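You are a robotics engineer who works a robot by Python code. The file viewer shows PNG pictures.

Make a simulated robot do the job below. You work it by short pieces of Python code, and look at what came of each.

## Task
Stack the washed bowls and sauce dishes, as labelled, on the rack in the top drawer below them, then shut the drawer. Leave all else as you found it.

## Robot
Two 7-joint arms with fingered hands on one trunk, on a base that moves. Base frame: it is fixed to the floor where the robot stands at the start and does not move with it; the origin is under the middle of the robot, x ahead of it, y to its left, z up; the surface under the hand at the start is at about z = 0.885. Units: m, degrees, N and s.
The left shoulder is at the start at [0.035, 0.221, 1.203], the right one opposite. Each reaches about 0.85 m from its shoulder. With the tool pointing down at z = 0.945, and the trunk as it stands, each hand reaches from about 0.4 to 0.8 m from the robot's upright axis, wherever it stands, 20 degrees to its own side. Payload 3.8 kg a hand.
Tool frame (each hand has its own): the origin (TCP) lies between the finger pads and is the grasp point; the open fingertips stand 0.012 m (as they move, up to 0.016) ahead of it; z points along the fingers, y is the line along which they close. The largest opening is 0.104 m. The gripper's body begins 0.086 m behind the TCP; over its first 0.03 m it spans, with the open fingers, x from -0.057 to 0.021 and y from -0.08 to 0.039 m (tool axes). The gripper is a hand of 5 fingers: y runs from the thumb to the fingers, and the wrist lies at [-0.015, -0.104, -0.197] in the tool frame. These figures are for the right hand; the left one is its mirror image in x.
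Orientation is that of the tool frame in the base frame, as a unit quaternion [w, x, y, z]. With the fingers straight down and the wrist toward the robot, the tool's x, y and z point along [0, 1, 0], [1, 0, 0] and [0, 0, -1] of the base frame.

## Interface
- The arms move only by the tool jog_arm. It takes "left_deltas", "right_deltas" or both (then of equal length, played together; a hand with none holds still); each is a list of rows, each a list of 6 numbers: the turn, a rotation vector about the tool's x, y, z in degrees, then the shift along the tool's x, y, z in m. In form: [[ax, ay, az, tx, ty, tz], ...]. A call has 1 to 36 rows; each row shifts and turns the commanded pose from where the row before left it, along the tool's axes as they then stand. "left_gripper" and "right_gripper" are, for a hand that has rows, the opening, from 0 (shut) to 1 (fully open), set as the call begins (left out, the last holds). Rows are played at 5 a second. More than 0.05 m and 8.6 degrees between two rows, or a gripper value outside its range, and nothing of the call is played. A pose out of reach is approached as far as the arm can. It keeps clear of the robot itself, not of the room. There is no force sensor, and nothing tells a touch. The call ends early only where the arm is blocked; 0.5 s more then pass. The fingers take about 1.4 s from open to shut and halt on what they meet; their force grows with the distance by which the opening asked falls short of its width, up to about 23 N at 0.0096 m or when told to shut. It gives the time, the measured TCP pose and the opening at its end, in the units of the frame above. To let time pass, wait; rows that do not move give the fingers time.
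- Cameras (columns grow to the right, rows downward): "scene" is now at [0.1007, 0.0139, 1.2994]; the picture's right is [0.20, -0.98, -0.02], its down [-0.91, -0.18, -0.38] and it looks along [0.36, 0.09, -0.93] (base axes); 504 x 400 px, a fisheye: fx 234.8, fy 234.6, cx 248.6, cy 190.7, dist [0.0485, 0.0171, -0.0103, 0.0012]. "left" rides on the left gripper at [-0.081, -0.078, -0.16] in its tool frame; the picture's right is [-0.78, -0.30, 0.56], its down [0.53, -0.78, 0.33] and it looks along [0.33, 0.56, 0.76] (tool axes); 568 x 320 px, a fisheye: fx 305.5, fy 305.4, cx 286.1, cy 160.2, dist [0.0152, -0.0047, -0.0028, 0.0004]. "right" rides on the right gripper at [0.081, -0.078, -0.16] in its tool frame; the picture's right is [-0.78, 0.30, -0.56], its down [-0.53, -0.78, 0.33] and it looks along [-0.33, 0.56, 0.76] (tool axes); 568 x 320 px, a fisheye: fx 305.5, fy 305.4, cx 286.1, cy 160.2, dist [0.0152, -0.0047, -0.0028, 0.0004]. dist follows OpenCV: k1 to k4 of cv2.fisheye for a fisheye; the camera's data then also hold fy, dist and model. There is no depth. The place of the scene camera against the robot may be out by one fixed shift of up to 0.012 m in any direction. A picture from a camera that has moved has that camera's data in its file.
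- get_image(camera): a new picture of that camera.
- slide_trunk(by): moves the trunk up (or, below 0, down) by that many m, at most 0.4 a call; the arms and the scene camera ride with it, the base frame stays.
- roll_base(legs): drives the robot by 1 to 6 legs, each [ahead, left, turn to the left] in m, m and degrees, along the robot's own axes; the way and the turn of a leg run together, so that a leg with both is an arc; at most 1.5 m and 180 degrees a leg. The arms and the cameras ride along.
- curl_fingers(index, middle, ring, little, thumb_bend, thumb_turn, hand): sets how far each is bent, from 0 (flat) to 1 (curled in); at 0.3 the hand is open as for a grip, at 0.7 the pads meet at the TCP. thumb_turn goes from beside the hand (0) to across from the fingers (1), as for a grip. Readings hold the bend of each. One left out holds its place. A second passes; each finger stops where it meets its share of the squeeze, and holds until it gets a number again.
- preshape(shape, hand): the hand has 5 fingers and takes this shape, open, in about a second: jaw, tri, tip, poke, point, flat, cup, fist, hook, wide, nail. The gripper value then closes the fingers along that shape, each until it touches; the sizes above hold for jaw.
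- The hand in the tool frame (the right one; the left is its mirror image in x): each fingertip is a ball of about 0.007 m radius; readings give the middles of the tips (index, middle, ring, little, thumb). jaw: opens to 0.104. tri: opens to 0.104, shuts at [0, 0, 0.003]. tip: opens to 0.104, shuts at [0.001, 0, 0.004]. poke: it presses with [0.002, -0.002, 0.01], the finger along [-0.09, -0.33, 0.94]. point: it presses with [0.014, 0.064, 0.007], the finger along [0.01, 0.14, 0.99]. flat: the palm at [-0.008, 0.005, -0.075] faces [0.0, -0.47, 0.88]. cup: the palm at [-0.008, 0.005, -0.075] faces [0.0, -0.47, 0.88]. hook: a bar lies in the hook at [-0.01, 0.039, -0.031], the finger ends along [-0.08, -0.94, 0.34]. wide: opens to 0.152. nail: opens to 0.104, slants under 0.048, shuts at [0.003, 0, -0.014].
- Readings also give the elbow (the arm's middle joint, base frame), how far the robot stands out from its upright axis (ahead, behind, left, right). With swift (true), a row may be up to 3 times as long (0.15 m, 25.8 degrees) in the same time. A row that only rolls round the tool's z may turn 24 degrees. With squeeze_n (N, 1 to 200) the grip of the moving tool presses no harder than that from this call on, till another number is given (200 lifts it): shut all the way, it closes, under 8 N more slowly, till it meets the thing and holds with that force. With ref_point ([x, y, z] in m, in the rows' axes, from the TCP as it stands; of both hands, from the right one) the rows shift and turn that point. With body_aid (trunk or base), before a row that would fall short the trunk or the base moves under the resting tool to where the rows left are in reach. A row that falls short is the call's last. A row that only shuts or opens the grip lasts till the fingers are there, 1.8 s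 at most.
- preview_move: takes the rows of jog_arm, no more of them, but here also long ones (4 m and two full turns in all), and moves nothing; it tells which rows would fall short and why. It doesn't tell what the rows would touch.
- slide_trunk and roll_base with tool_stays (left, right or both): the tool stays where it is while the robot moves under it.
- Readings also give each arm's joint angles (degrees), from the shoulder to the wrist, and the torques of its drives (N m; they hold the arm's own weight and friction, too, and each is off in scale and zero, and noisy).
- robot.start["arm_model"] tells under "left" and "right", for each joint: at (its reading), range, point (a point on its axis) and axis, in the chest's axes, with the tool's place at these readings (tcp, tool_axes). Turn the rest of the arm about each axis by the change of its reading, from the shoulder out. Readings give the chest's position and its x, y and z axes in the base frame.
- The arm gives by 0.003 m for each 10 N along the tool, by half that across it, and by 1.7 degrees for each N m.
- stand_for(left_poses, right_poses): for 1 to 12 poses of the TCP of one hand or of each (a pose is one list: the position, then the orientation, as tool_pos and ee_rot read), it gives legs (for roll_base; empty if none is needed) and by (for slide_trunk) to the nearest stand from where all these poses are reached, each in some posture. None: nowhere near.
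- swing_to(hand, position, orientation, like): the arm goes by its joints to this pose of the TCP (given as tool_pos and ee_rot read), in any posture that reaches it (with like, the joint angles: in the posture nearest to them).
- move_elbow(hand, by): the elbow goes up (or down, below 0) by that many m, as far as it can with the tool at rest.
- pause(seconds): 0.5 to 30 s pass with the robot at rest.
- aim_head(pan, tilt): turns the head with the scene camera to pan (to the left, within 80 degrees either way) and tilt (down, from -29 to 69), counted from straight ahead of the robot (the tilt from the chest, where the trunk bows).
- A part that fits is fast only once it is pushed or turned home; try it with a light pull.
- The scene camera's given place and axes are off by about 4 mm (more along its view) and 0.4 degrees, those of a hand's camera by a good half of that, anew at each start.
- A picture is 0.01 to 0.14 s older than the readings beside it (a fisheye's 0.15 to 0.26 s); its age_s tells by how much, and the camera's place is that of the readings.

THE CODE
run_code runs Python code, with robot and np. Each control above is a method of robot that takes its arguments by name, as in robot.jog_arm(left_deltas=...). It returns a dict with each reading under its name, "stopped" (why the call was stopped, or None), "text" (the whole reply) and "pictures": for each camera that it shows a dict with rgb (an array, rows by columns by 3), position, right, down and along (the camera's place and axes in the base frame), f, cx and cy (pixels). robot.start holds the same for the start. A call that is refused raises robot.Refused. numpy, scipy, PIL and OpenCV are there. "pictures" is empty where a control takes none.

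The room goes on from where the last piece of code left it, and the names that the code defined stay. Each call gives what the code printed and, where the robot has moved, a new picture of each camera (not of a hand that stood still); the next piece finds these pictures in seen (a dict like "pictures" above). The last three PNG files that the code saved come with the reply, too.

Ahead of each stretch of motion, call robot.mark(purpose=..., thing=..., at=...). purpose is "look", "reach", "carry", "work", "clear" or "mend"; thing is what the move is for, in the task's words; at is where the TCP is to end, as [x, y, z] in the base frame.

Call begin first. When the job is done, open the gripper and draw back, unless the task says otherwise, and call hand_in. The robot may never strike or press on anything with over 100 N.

Request:
begin()

```text
The code runs in /workdir/runs/start0.
time: 0.0
left_tool_pos: [0.2046, 0.2188, 0.7604]
left_ee_rot: [0.0, 0.707, 0.707, 0.0]
left_opening: 0.1036
left_shape: jaw
left_bend: [0.3, 0.3, 0.3, 0.3, 0.3, 0.97]
left_fingertips: [[-0.0061, 0.0579, 0.003], [0.0113, 0.0588, 0.0047], [0.0273, 0.0595, -0.0003], [0.0434, 0.0577, -0.0193], [0.0004, -0.0594, 0.0011]]
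left_joint angles: [-40.5, 74.1, -28.4, 143.3, -25.1, -58.1, 88.9]
left_joint torques: [0.54, 5.63, 2.68, 5.24, -0.72, 0.01, 0.09]
left_elbow: [-0.0154, 0.4997, 1.1165]
right_tool_pos: [0.4942, -0.2215, 0.9619]
right_ee_rot: [0.0, 0.708, 0.706, 0.0]
right_opening: 0.1035
right_shape: jaw
right_bend: [0.3, 0.3, 0.3, 0.3, 0.3, 0.97]
right_fingertips: [[0.0064, 0.0578, 0.0027], [-0.0109, 0.0587, 0.0036], [-0.0275, 0.0602, -0.0006], [-0.0433, 0.057, -0.019], [0.0001, -0.0591, 0.0016]]
right_joint angles: [88.6, 68.0, -90.6, 121.1, 52.5, -65.3, 61.7]
right_joint torques: [12.59, 0.74, 8.95, 0.09, -0.57, 0.5, -0.02]
right_elbow: [0.1696, -0.4829, 1.1865]
trunk travel left (down, up): [-0.278, 0.179]
robot x, y, heading: [0.0008, 0.0005, 0.1]
stands out: [0.57, 0.322, 0.571, 0.547]
chest position: [-0.0051, 0.001, 1.2075]
chest axes: [[0.9963, 0.0, -0.0854], [0.0, 1.0, 0.0], [0.0854, 0.0, 0.9963]]
head pan, tilt: [11.6, 63.2]
at 0 s; pictures: scene, right, left
```

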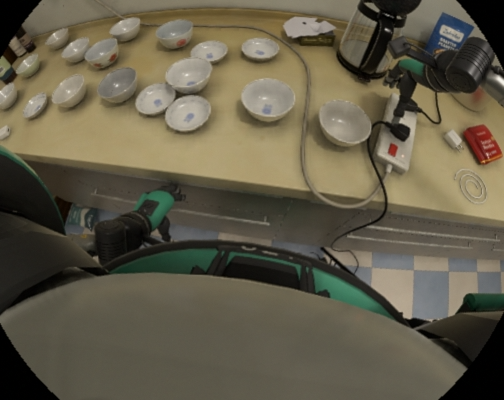

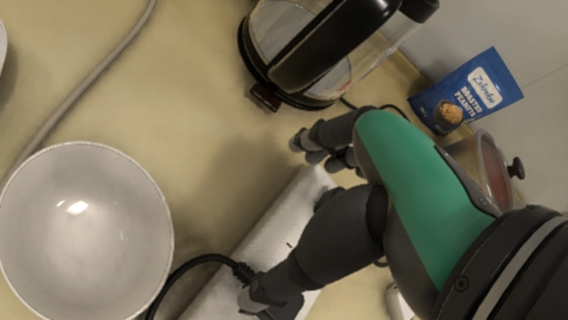

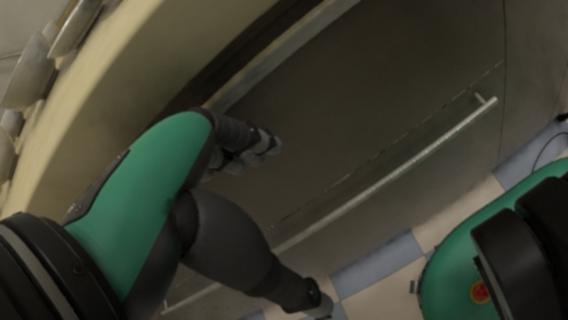

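```python
from PIL import Image
import cv2, json
print(robot.start.keys())
print(robot.start['text'] if 'text' in robot.start else '')
for k,v in robot.start['pictures'].items():
    print(k,{kk:(vv if kk!='rgb' else vv.shape) for kk,vv in v.items()})
print(json.dumps(robot.start['arm_model'],default=str))
im=robot.start['pictures']['scene']['rgb']
Image.fromarray(im).resize((1512,1200),Image.LANCZOS).save('s0.png')
Image.fromarray(im[0:170,0:300]).resize((1500,850),Image.LANCZOS).save('s0a.png')
print([m for m in dir(robot) if not m.startswith('_')])
```

```text
dict_keys(['stopped', 'text', 'time', 'left_tool_pos', 'left_ee_rot', 'left_opening', 'left_shape', 'left_bend', 'left_fingertips', 'left_joint angles', 'left_joint torques', 'left_elbow', 'right_tool_pos', 'right_ee_rot', 'right_opening', 'right_shape', 'right_bend', 'right_fingertips', 'right_joint angles', 'right_joint torques', 'right_elbow', 'trunk travel left (down, up)', 'robot x, y, heading', 'stands out', 'chest position', 'chest axes', 'head pan, tilt', 'pictures', 'arm_model'])
time: 0.0
left_tool_pos: [0.2046, 0.2188, 0.7604]
left_ee_rot: [0.0, 0.707, 0.707, 0.0]
left_opening: 0.1036
left_shape: jaw
left_bend: [0.3, 0.3, 0.3, 0.3, 0.3, 0.97]
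left_fingertips: [[-0.0061, 0.0579, 0.003], [0.0113, 0.0588, 0.0047], [0.0273, 0.0595, -0.0003], [0.0434, 0.0577, -0.0193], [0.0004, -0.0594, 0.0011]]
left_joint angles: [-40.5, 74.1, -28.4, 143.3, -25.1, -58.1, 88.9]
left_joint torques: [0.54, 5.63, 2.68, 5.24, -0.72, 0.01, 0.09]
left_elbow: [-0.0154, 0.4997, 1.1165]
right_tool_pos: [0.4942, -0.2215, 0.9619]
right_ee_rot: [0.0, 0.708, 0.706, 0.0]
right_opening: 0.1035
right_shape: jaw
right_bend: [0.3, 0.3, 0.3, 0.3, 0.3, 0.97]
right_fingertips: [[0.0064, 0.0578, 0.0027], [-0.0109, 0.0587, 0.0036], [-0.0275, 0.0602, -0.0006], [-0.0433, 0.057, -0.019], [0.0001, -0.0591, 0.0016]]
right_joint angles: [88.6, 68.0, -90.6, 121.1, 52.5, -65.3, 61.7]
right_joint torques: [12.59, 0.74, 8.95, 0.09, -0.57, 0.5, -0.02]
right_elbow: [0.1696, -0.4829, 1.1865]
trunk travel left (down, up): [-0.278, 0.179]
robot x, y, heading: [0.0008, 0.0005, 0.1]
stands out: [0.57, 0.322, 0.571, 0.547]
chest position: [-0.0051, 0.001, 1.2075]
chest axes: [[0.9963, 0.0, -0.0854], [0.0, 1.0, 0.0], [0.0854, 0.0, 0.9963]]
head pan, tilt: [11.6, 63.2]
scene {'position': array([0.1007, 0.0139, 1.2994]), 'right': array([ 0.2003, -0.9796, -0.0172]), 'down': array([-0.9095, -0.1794, -0.375 ]), 'along': array([ 0.3643,  0.0907, -0.9269]), 'f': 234.8, 'cx': 248.6, 'cy': 190.7, 'fy': 234.6, 'dist': array([ 0.0485,  0.0171, -0.0103,  0.0012]), 'model': 'fisheye', 'age_s': 0.196, 'rgb': (400, 504, 3)}
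right {'position': array([ 0.4152, -0.1408,  1.1217]), 'right': array([ 0.2953, -0.7766,  0.5567]), 'down': array([-0.7773, -0.5341, -0.3326]), 'along': array([ 0.5556, -0.3344, -0.7613]), 'f': 305.5, 'cx': 286.1, 'cy': 160.2, 'fy': 305.4, 'dist': array([ 0.0152, -0.0047, -0.0028,  0.0004]), 'model': 'fisheye', 'age_s': 0.193, 'rgb': (320, 568, 3)}
left {'position': array([0.1258, 0.1365, 0.9185]), 'right': array([-0.2961, -0.7752, -0.5582]), 'down': array([-0.7762,  0.5358, -0.3323]), 'along': array([ 0.5567,  0.3348, -0.7602]), 'f': 305.5, 'cx': 286.1, 'cy': 160.2, 'fy': 305.4, 'dist': array([ 0.0152, -0.0047, -0.0028,  0.0004]), 'model': 'fisheye', 'age_s': 0.168, 'rgb': (320, 568, 3)}
{"left": {"at": [-40.49, 74.08, -28.43, 143.26, -25.09, -58.1, 88.92], "range": [[-66.0, 170.0], [-23.0, 147.0], [-147.0, 147.0], [2.0, 144.0], [-164.0, 164.0], [-115.0, 115.0], [-172.0, 172.0]], "point": [[0.0398, 0.1521, 0.0002], [0.0398, 0.2211, 0.0002], [0.0242, 0.3053, -0.018], [-0.0012, 0.4981, -0.0878], [0.0428, 0.4229, -0.1535], [0.1242, 0.2336, -0.2389], [0.1609, 0.2336, -0.2798]], "axis": [[0.0, -1.0, 0.0], [0.7606, 0.0, -0.6493], [0.1781, -0.9617, 0.2086], [-0.9112, -0.2412, -0.3341], [-0.365, 0.8487, 0.3828], [-0.7441, -0.0188, -0.6678], [-0.6679, -0.0002, 0.7442]], "slides": [false, false, false, false, false, false, false], "tcp": [0.2451, 0.2187, -0.4264], "tool_axes": [[-0.0001, 1.0, 0.0001], [0.9963, 0.0001, 0.0855], [0.0855, 0.0001, -0.9963]]}, "right": {"at": [88.56, 68.01, -90.6, 121.15, 52.5, -65.29, 61.74], "range": [[-66.0, 170.0], [-23.0, 147.0], [-147.0, 147.0], [2.0, 144.0], [-164.0, 164.0], [-115.0, 115.0], [-172.0, 172.0]], "point": [[0.0398, -0.1521, 0.0002], [0.0398, -0.2211, 0.0002], [0.0726, -0.3023, -0.0006], [0.1766, -0.4808, -0.0035], [0.2631, -0.4146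, -0.0067], [0.3968, -0.2361, -0.0121], [0.4335, -0.2362, -0.053]], "axis": [[0.0, -1.0, 0.0], [-0.025, 0.0, -0.9997], [0.3743, -0.9273, -0.0094], [0.0346, 0.0039, 0.9994], [0.5994, 0.8001, -0.0239], [0.6555, -0.4736, 0.5883], [0.6679, -0.0001, -0.7443]], "slides": [false, false, false, false, false, false, false], "tcp": [0.5177, -0.2212, -0.1997], "tool_axes": [[0.0002, 1.0, 0.0], [0.9963, -0.0002, 0.0854], [0.0854, 0.0, -0.9963]]}}
['Refused', 'start']
at 0 s; pictures: s0.png, s0a.png
```

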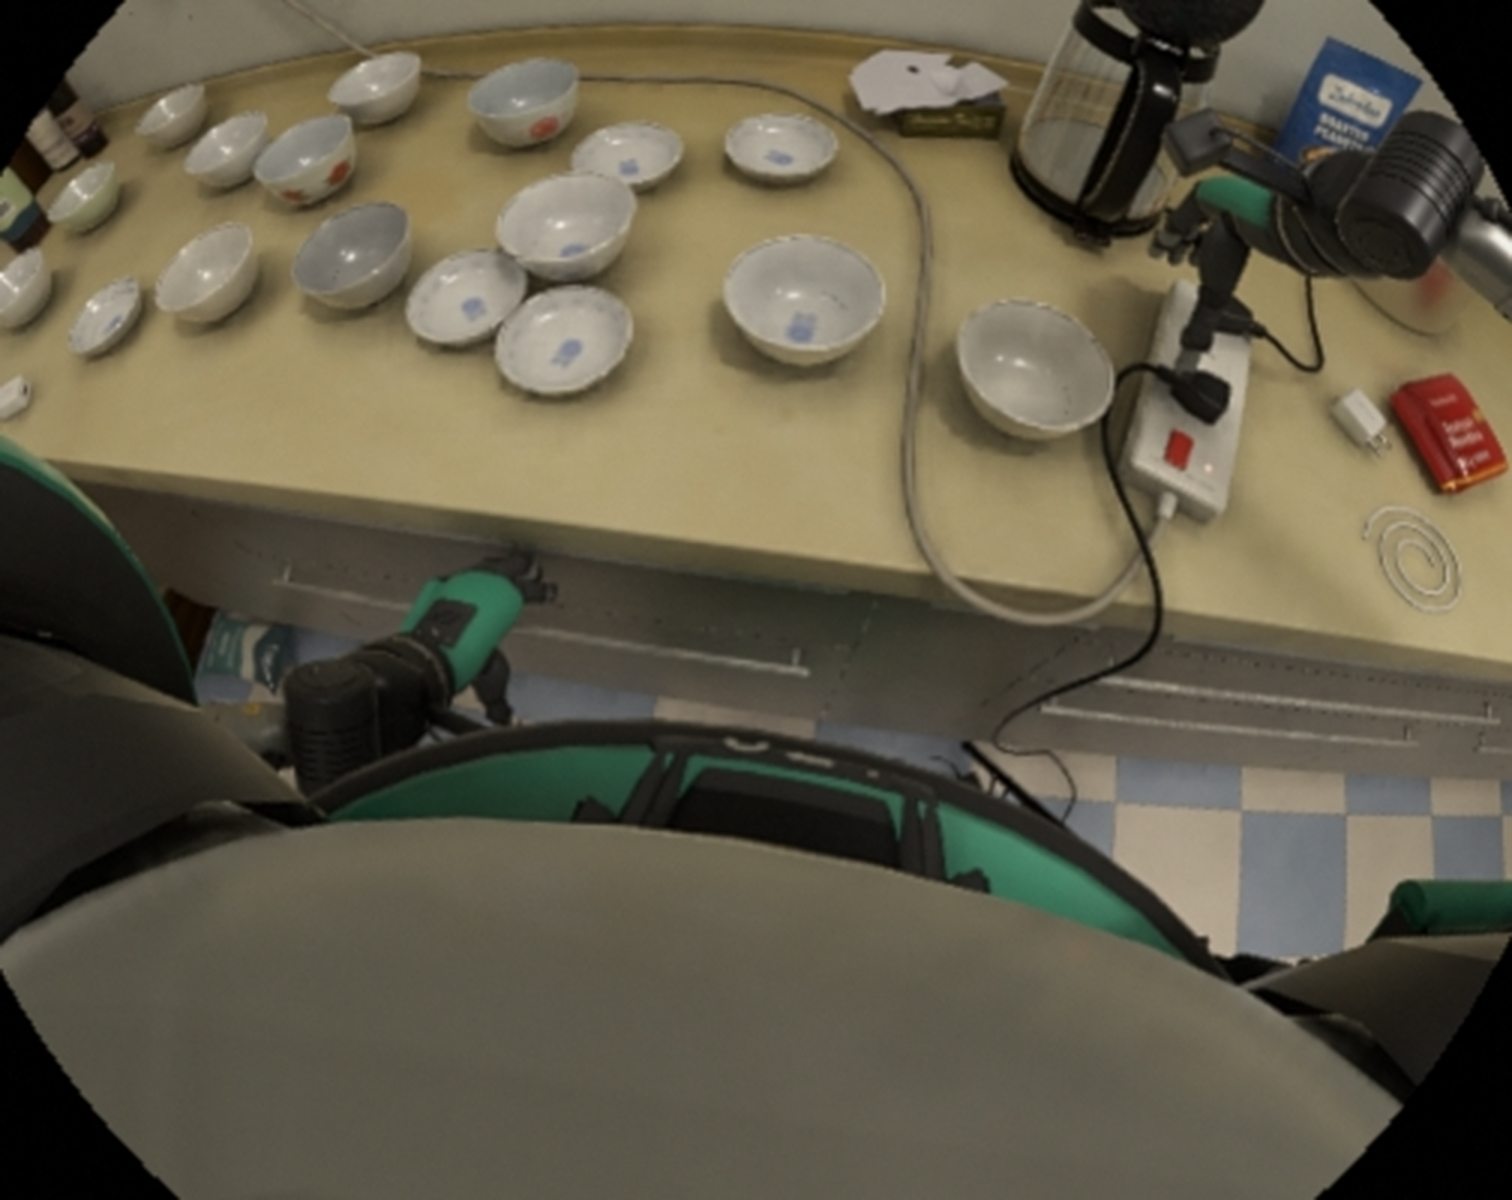

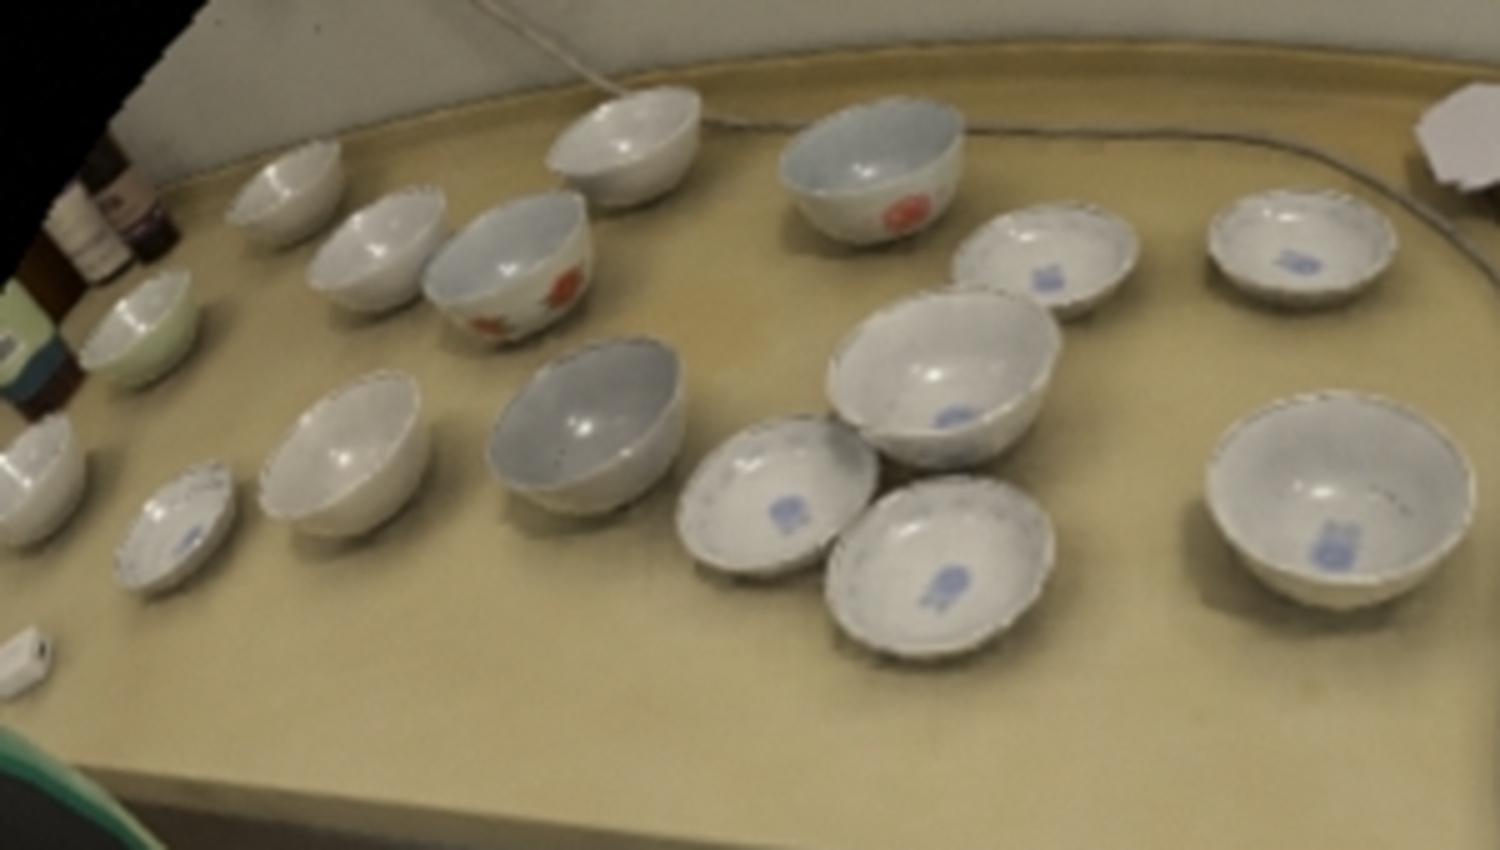

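```python
from scipy.spatial.transform import Rotation as R, Slerp
from PIL import ImageDraw
def proj(c,P):
    P=np.asarray(P,float); d=P-c['position']
    x=d@c['right']; y=d@c['down']; z=d@c['along']
    r=np.hypot(x,y); th=np.arctan2(r,z); k=c['dist']
    td=th*(1+k[0]*th**2+k[1]*th**4+k[2]*th**6+k[3]*th**8)
    s=td/np.maximum(r,1e-9)
    return np.stack([c['cx']+c['f']*x*s,c['cy']+c['fy']*y*s],-1)
def ray(c,u,v):
    a=(np.asarray(u,float)-c['cx'])/c['f']; b=(np.asarray(v,float)-c['cy'])/c['fy']
    td=np.hypot(a,b); th=td.copy() if isinstance(td,np.ndarray) else td; k=c['dist']
    for _ in range(20):
        f=th*(1+k[0]*th**2+k[1]*th**4+k[2]*th**6+k[3]*th**8)-td
        df=1+3*k[0]*th**2+5*k[1]*th**4+7*k[2]*th**6+9*k[3]*th**8
        th=th-f/df
    s=np.sin(th)/np.maximum(td,1e-9)
    return (a*s)[...,None]*c['right']+(b*s)[...,None]*c['down']+np.cos(th)[...,None]*c['along']
def onz(c,u,v,z):
    d=ray(c,np.array(u,float),np.array(v,float)); t=(z-c['position'][2])/d[...,2]
    return c['position']+t[...,None]*d
def onx(c,u,v,x):
    d=ray(c,np.array(u,float),np.array(v,float)); t=(x-c['position'][0])/d[...,0]
    return c['position']+t[...,None]*d
def tri(obs):
    A=np.zeros((3,3));b=np.zeros(3)
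    for c,u,v in obs:
        d=ray(c,np.array(u,float),np.array(v,float)); M=np.eye(3)-np.outer(d,d); A+=M;b+=M@c['position']
    P=np.linalg.solve(A,b)
    return P,[np.round(proj(c,P)-[u,v],1) for c,u,v in obs]
def ortho(c,z,xr,yr,res=0.001,grid=0.1,name=None):
    xs=np.arange(xr[1],xr[0],-res); ys=np.arange(yr[1],yr[0],-res)
    Y,X=np.meshgrid(ys,xs); P=np.stack([X,Y,np.full_like(X,z)],-1)
    uv=proj(c,P).astype(np.float32)
    im=cv2.remap(c['rgb'],uv[...,0],uv[...,1],cv2.INTER_CUBIC)
    I=Image.fromarray(im); D=ImageDraw.Draw(I,'RGBA')
    if grid:
        for x in np.arange(np.ceil(xr[0]/grid)*grid,xr[1],grid):
            r=(xr[1]-x)/res; D.line([0,r,im.shape[1],r],fill=(255,0,0,70)); D.text((2,r),'%.2f'%x,fill=(255,255,0))
        for y in np.arange(np.ceil(yr[0]/grid)*grid,yr[1],grid):
            r=(yr[1]-y)/res; D.line([r,0,r,im.shape[0]],fill=(255,0,0,70)); D.text((r+2,2),'%.2f'%y,fill=(255,255,0))
    if name: I.save(name)
    return I
def persp(c,look,fov=60,W=1200,H=900,up=(0,0,1),name=None):
    a=np.array(look,float)-c['position']; a/=np.linalg.norm(a)
    r=np.cross(a,up); r/=np.linalg.norm(r); dn=np.cross(a,r)
    f=W/2/np.tan(np.radians(fov/2))
    U,V=np.meshgrid(np.arange(W)-W/2,np.arange(H)-H/2)
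    P=c['position']+a+U[...,None]/f*r+V[...,None]/f*dn
    uv=proj(c,P).astype(np.float32)
    I=Image.fromarray(cv2.remap(c['rgb'],uv[...,0],uv[...,1],cv2.INTER_CUBIC))
    if name: I.save(name)
    return I
def zoom(c,box,s,name,gamma=1.0):
    u0,v0,u1,v1=box
    im=c['rgb'][v0:v1,u0:u1]
    if gamma!=1: im=(255*(im/255.)**gamma).astype(np.uint8)
    I=Image.fromarray(im).resize(((u1-u0)*s,(v1-v0)*s),Image.BICUBIC)
    I.save(name); return I
def avg(cam,n=6):
    cs=[robot.get_image(camera=cam)['pictures'][cam] for _ in range(n)]
    c=dict(cs[-1]); c['rgb']=np.mean([x['rgb'].astype(float) for x in cs],0).round().astype(np.uint8); return c
S0=avg('scene')
ortho(S0,0.885,(0.1,1.0),(-0.6,1.2),0.00125,name='o.png')
L0=avg('left'); zoom(L0,(0,0,568,320),3,'l.png',0.6)
```

```text
at 0 s; pictures: o.png, l.png
```

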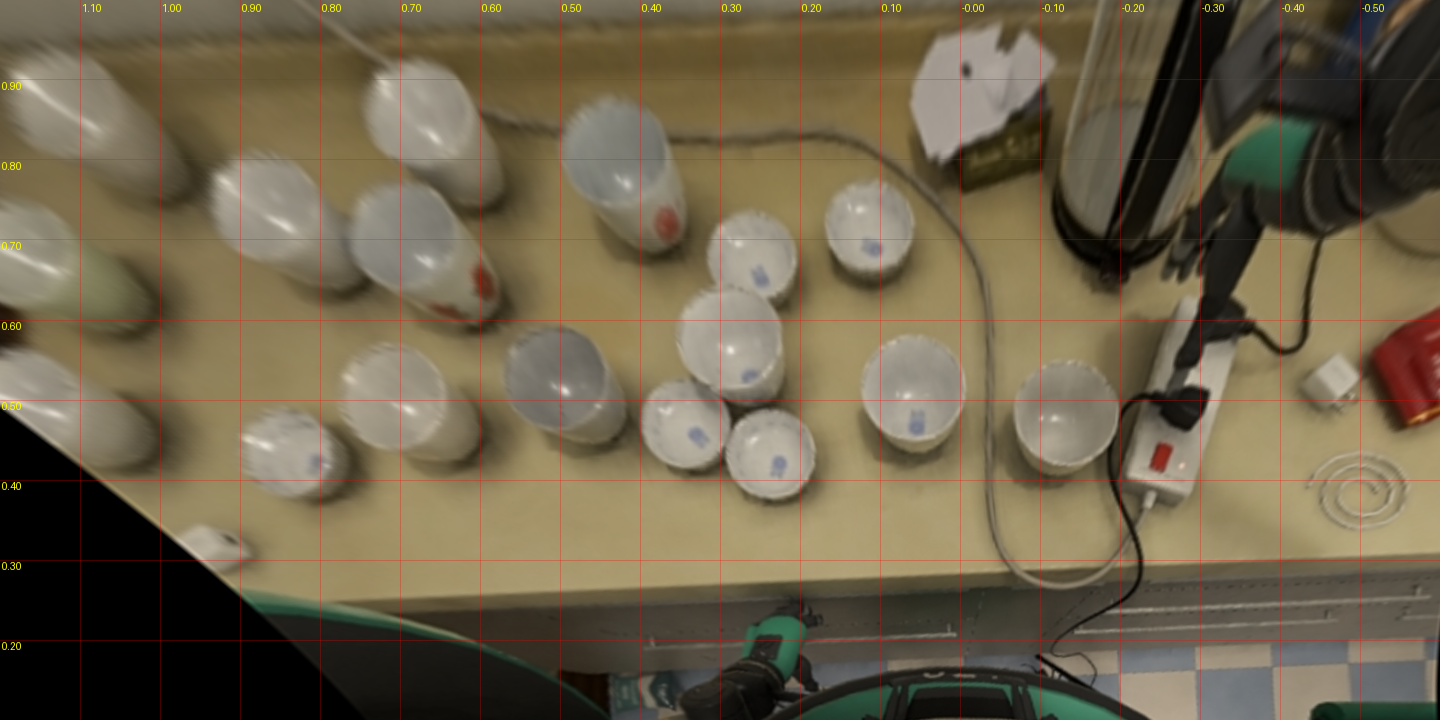

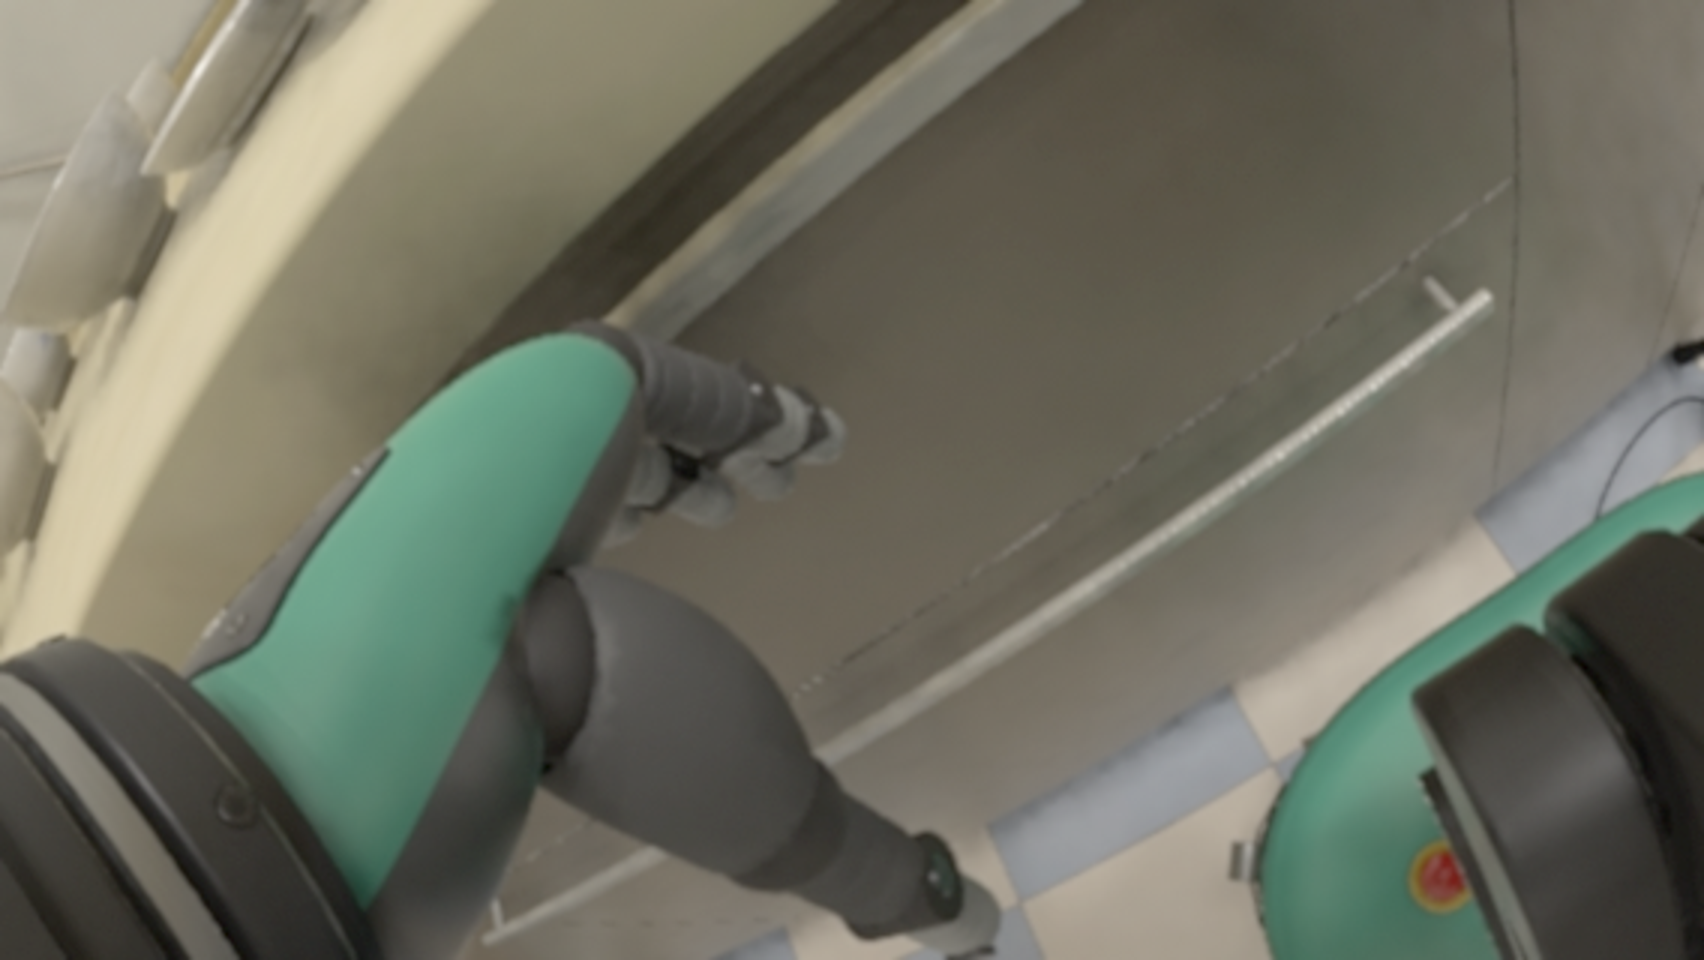

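```python
robot.mark(purpose="look",thing="washed bowls and sauce dishes",at=[0.2046,0.2188,0.7604])
r=robot.aim_head(pan=45,tilt=35)
print(r['text'])
S1=avg('scene')
zoom(S1,(0,0,504,400),3,'s1.png')
ortho(S1,0.885,(0.1,1.0),(-0.2,1.6),0.00125,name='o.png')
```

```text
time: 1.4
left_tool_pos: [0.2046, 0.2188, 0.7604]
left_ee_rot: [0.0, 0.707, 0.707, 0.0]
left_opening: 0.1036
left_shape: jaw
left_bend: [0.3, 0.3, 0.3, 0.3, 0.3, 0.97]
left_fingertips: [[-0.0061, 0.0579, 0.003], [0.0113, 0.0588, 0.0047], [0.0273, 0.0595, -0.0003], [0.0434, 0.0577, -0.0193], [0.0004, -0.0594, 0.0011]]
left_joint angles: [-40.5, 74.1, -28.4, 143.3, -25.1, -58.1, 88.9]
left_joint torques: [0.49, 5.15, 2.74, 5.39, -0.7, -0.02, 0.11]
left_elbow: [-0.0154, 0.4997, 1.1165]
right_tool_pos: [0.4942, -0.2214, 0.9619]
right_ee_rot: [0.0, 0.708, 0.706, 0.0]
right_opening: 0.1035
right_shape: jaw
right_bend: [0.3, 0.3, 0.3, 0.3, 0.3, 0.97]
right_fingertips: [[0.0064, 0.0578, 0.0027], [-0.0109, 0.0587, 0.0036], [-0.0275, 0.0602, -0.0006], [-0.0433, 0.057, -0.019], [0.0001, -0.0591, 0.0016]]
right_joint angles: [88.6, 68.0, -90.6, 121.1, 52.5, -65.3, 61.7]
right_joint torques: [12.51, 0.76, 8.95, 0.09, -0.56, 0.5, 0.0]
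right_elbow: [0.1696, -0.4829, 1.1865]
trunk travel left (down, up): [-0.278, 0.179]
robot x, y, heading: [0.0008, 0.0005, 0.1]
stands out: [0.57, 0.322, 0.571, 0.547]
chest position: [-0.0051, 0.001, 1.2075]
chest axes: [[0.9963, 0.0, -0.0854], [0.0, 1.0, 0.0], [0.0854, 0.0, 0.9963]]
head pan, tilt: [44.9, 35.0]
at 1 s; pictures: scene, s1.png, o.png
```

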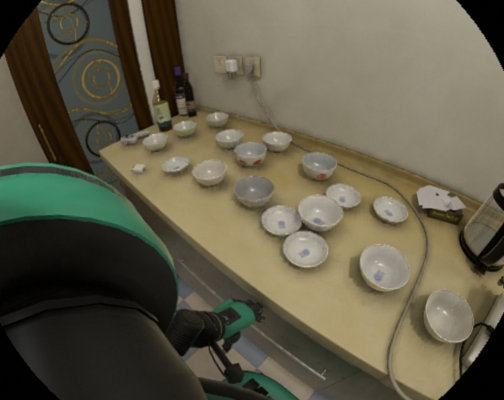

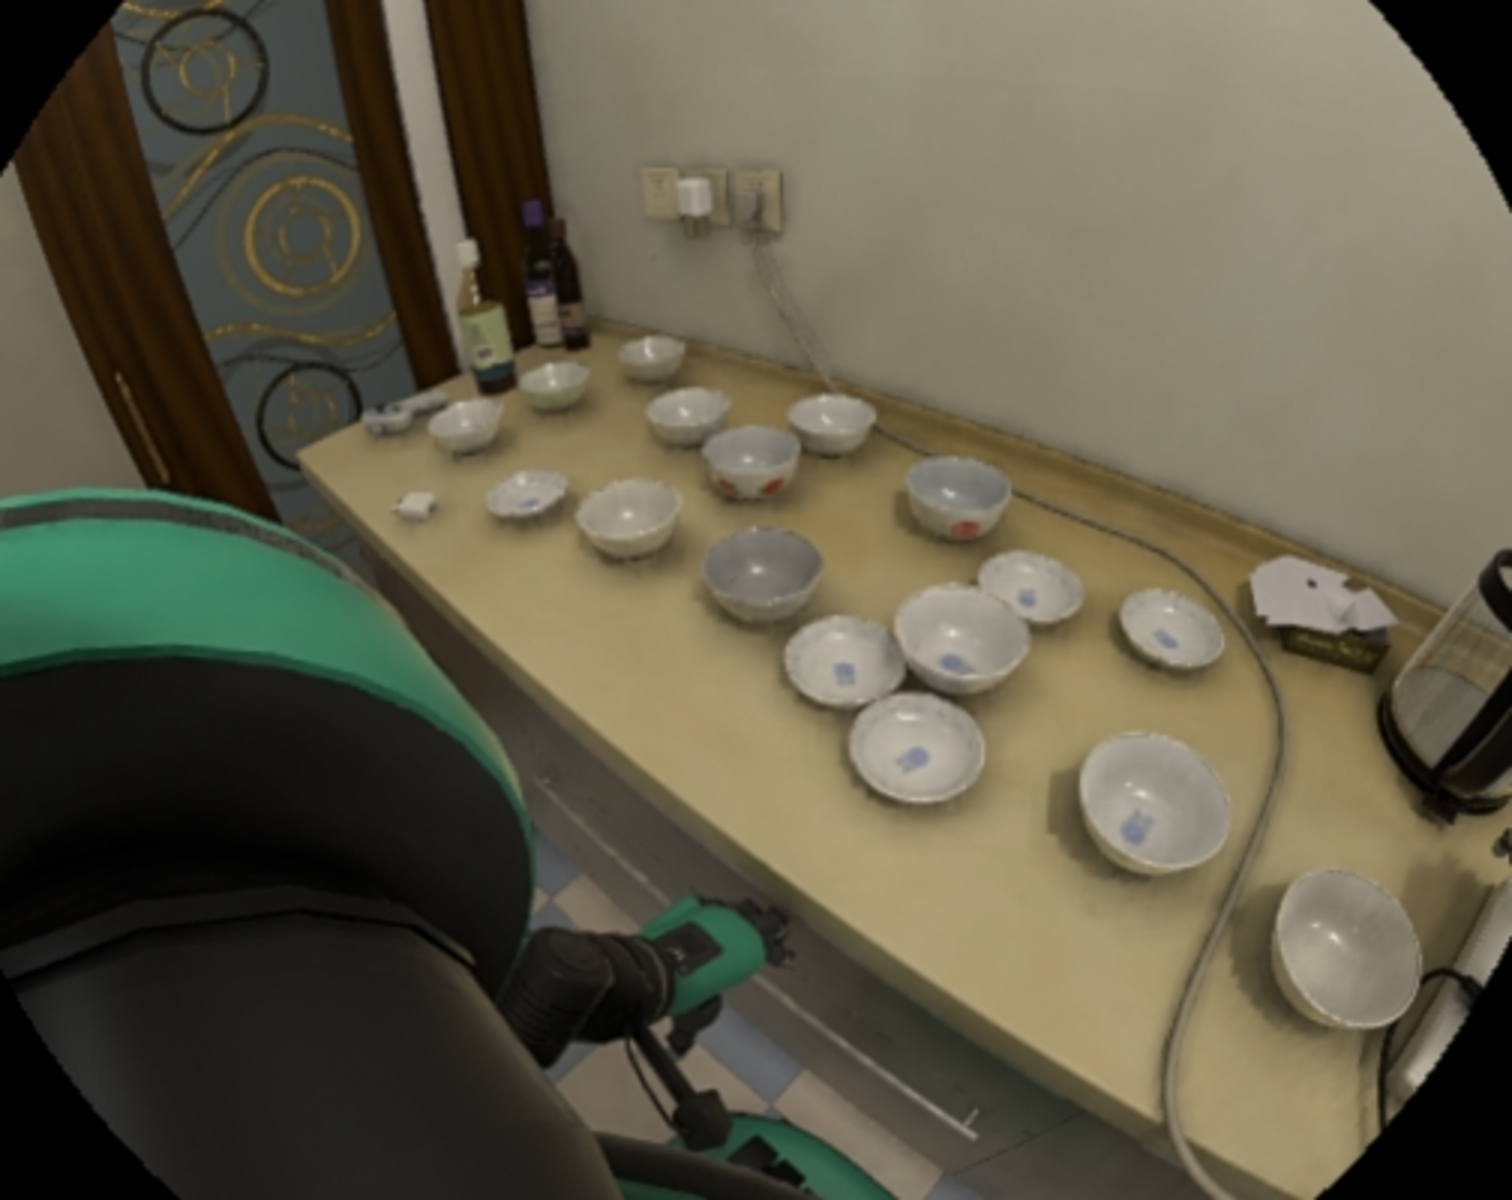

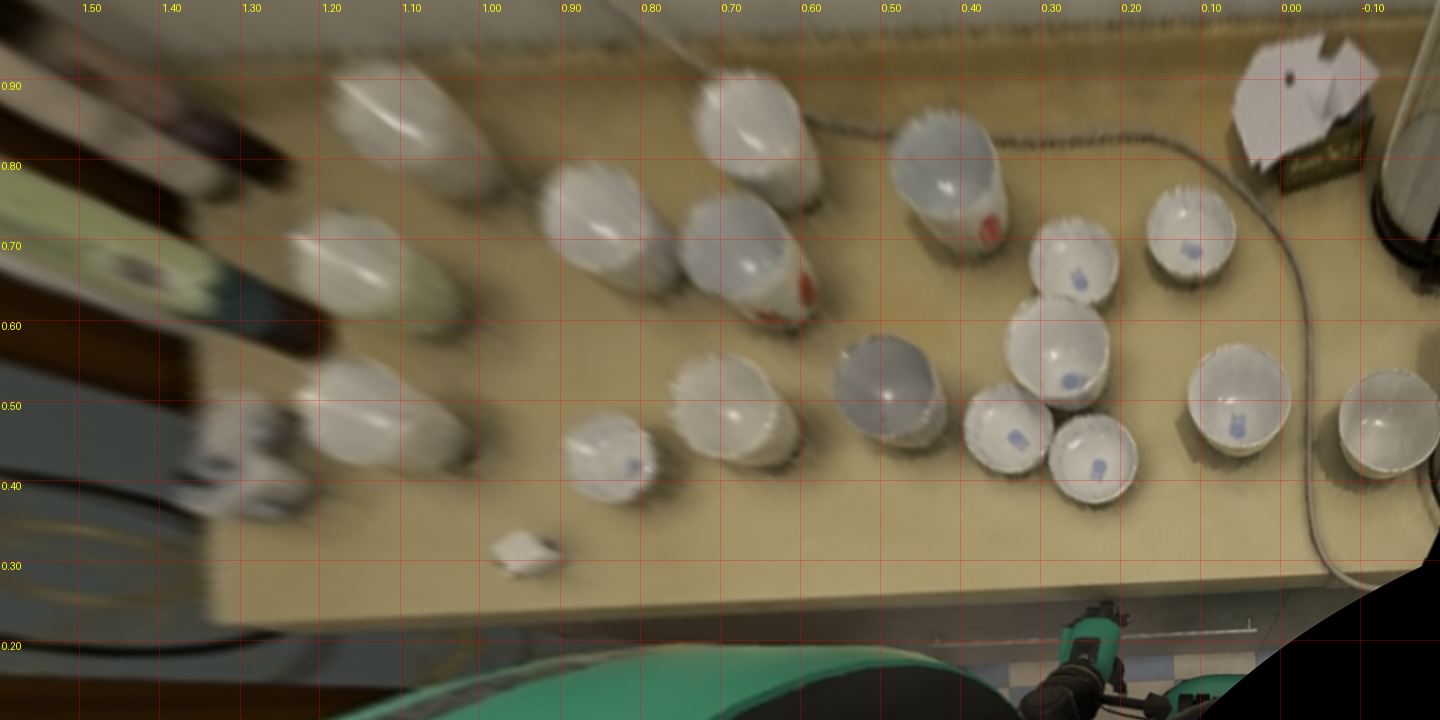

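```python
Lg=dict(L0); Lg['rgb']=(255*(L0['rgb']/255.)**0.6).astype(np.uint8)
persp(Lg,(0.35,0.2,0.72),fov=110,W=1300,H=1100,name='lp.png')
# counter edge
for u,v in [(30,157),(100,167),(200,180),(300,190),(400,208),(490,219)]:
    print(onz(S0,u,v,0.885).round(3))
# lower handle ends
print(tri([(S0,809/3,671/3),(S1,977/3,1136/3),(L0,1490/3,296/3)]))
print(tri([(S0,275/3,581/3),(S1,535/3,782/3),(L0,487/3,940/3)]))
print(tri([(S0,798/3,651/3),(S1,975/3,1110/3),(L0,1428/3,283/3)]))
```

```text
[0.245 0.684 0.885]
[0.255 0.4   0.885]
[0.267 0.153 0.885]
[ 0.284 -0.042  0.885]
[ 0.286 -0.26   0.885]
[ 0.306 -0.555  0.885]
(array([ 0.29239042, -0.00436679,  0.54601152]), [array([-0. ,  0.9]), array([0.4, 0.6]), array([-3.1, -1.2])])
(array([0.26614366, 0.72654039, 0.51557197]), [array([0.1, 0.8]), array([ 1. , -0.8]), array([-0.2,  1.2])])
(array([0.31472664, 0.01272095, 0.54241407]), [array([-0.3,  0.5]), array([0.7, 0.6]), array([-2. , -0.3])])
at 1 s; pictures: lp.png
```

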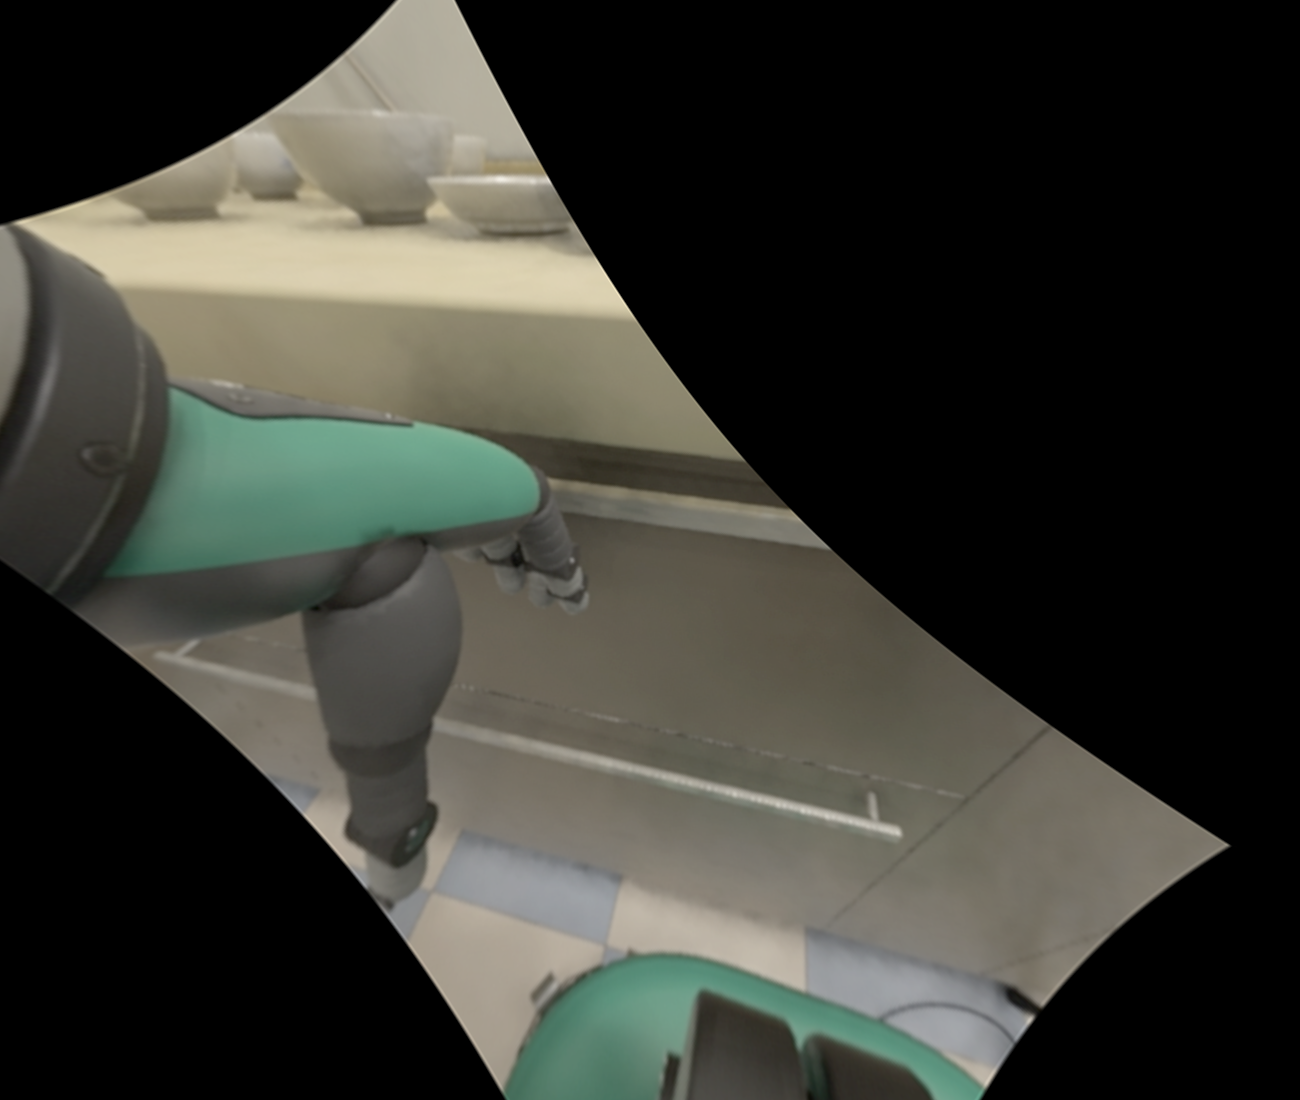

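```python
robot.mark(purpose="look",thing="floor behind the robot, before backing up from the top drawer",at=[0.2046,0.2188,0.7604])
r=robot.aim_head(pan=80,tilt=15)
S2=avg('scene')
zoom(S2,(0,0,504,400),3,'s2.png',0.8)
print({k:v for k,v in S2.items() if k!='rgb'})
```

```text
{'position': array([0.0586, 0.1045, 1.3814]), 'right': array([ 0.981 , -0.1747, -0.0841]), 'down': array([-0.1278, -0.2564, -0.9581]), 'along': array([ 0.1458,  0.9507, -0.2738]), 'f': 234.8, 'cx': 248.6, 'cy': 190.7, 'fy': 234.6, 'dist': array([ 0.0485,  0.0171, -0.0103,  0.0012]), 'model': 'fisheye', 'age_s': 0.198}
at 3 s; pictures: scene, s2.png
```

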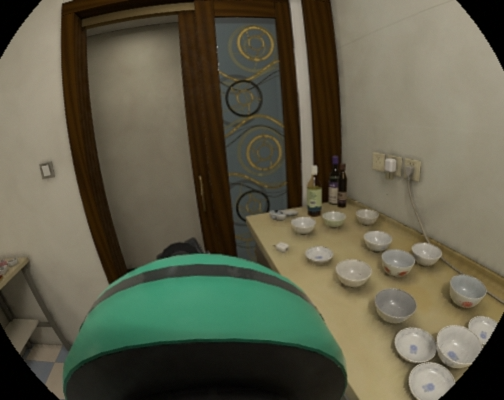

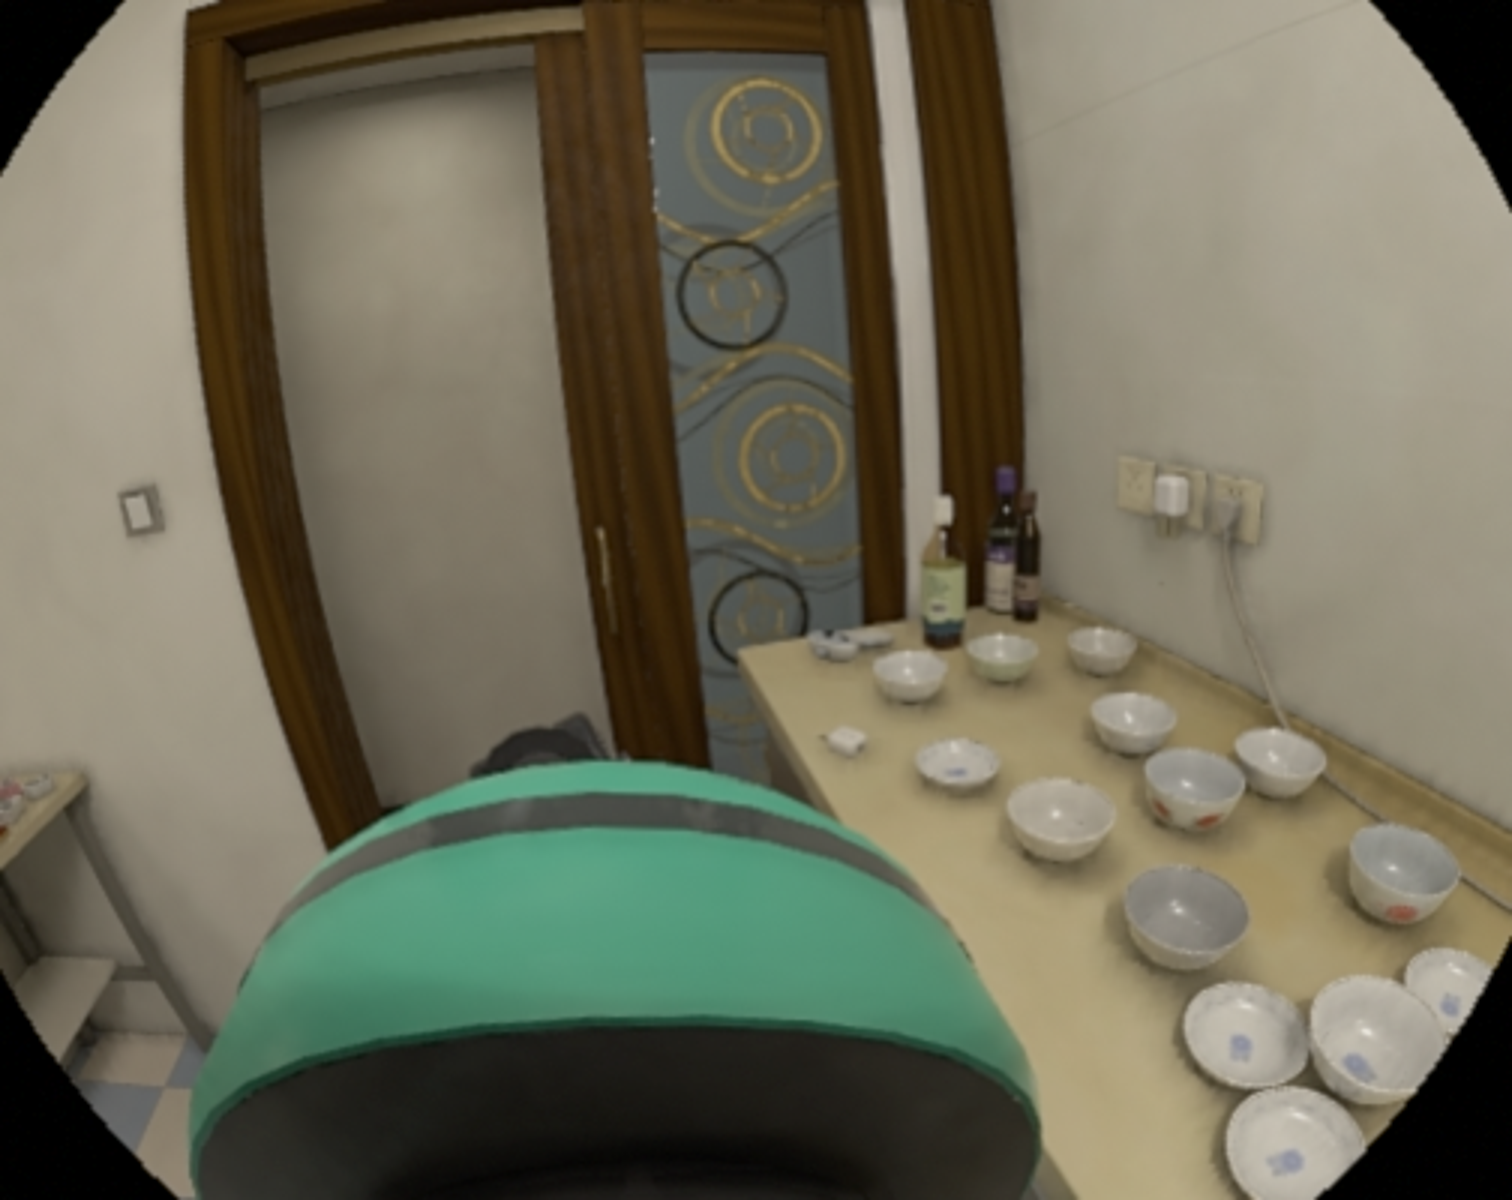

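```python
print(onz(S2,130/3,1032/3,0), onz(S2,215/3,1055/3,0), onz(S2,85/3,775/3,0.78), onz(S2,0/3,865/3,0.78))
print(onz(S2,738/3,652/3,0.885))
# handle top drawer from left cam, assuming x plane
for u,v in [(1080/3,0),(975/3,0),(680/3,335/3),(620/3,325/3),(830/3,0)]:
    print(u,v,onx(L0,u,v,0.283).round(3),onx(L0,u,v,0.262).round(3),onx(L0,u,v,0.31).round(3))
print(onx(L0,465/3,0,0.262))
```

```text
[-1.53678980e+00  1.25290580e+00  2.22044605e-16] [-1.21480682  1.19871826  0.        ] [-1.23625999  1.28773143  0.78      ] [-1.193583   0.9452085  0.78     ]
[0.21495513 1.30434508 0.885     ]
360.0 0 [0.283 0.104 0.798] [0.262 0.109 0.814] [0.31  0.099 0.777]
325.0 0 [0.283 0.123 0.813] [0.262 0.125 0.827] [0.31  0.12  0.795]
226.66666666666666 111.66666666666667 [0.283 0.222 0.792] [0.262 0.21  0.809] [0.31  0.236 0.771]
206.66666666666666 108.33333333333333 [0.283 0.228 0.806] [0.262 0.216 0.821] [0.31  0.244 0.787]
276.6666666666667 0 [0.283 0.145 0.833] [0.262 0.144 0.845] [0.31  0.146 0.819]
[0.262      0.18192347 0.88720852]
at 3 s; pictures: none, as the robot has not moved
```

```python
ST=dict(r)
def Q2R(q): return R.from_quat([q[1],q[2],q[3],q[0]])
def R2Q(Rm):
    q=Rm.as_quat(); q=np.array([q[3],q[0],q[1],q[2]]); return (q if q[0]>=0 else -q)
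def pose(h): return np.array(ST[h+'_tool_pos']),Q2R(ST[h+'_ee_rot'])
def upd(r):
    for k,v in r.items():
        if k not in('pictures',): ST[k]=v
    if r.get('stopped'): print('STOPPED:',r['stopped'])
    return r
def rows_from(p0,R0,poses):
    out=[]
    for p,Rm in poses:
        out.append([float(x) for x in list(np.degrees((R0.inv()*Rm).as_rotvec()))+list(R0.inv().apply(np.array(p)-p0))])
        p0,R0=np.array(p),Rm
    return out
p,Rm=pose('right')
pv=robot.preview_move(right_deltas=[[0,0,40,0.05,0,-0.08]])
print(pv)
print(robot.stand_for(left_poses=[[0.285,0.4,0.8,0.5,0.5,0.5,0.5]]))
```

```text
{'stopped': None, 'text': 'every row is in reach\nright fingertips at the last pose, as now bent (base frame): [[0.542, -0.204, 1.04], [0.532, -0.218, 1.039], [0.521, -0.231, 1.043], [0.51, -0.241, 1.062], [0.448, -0.133, 1.041]]', 'every row is in reach': '', 'right fingertips at the last pose, as now bent (base frame)': [[0.542, -0.204, 1.04], [0.532, -0.218, 1.039], [0.521, -0.231, 1.043], [0.51, -0.241, 1.062], [0.448, -0.133, 1.041]], 'pictures': {}}
{'stopped': None, 'text': 'legs: []\nby: -0.1', 'legs': [], 'by': -0.1, 'pictures': {}}
at 3 s; pictures: scene
```

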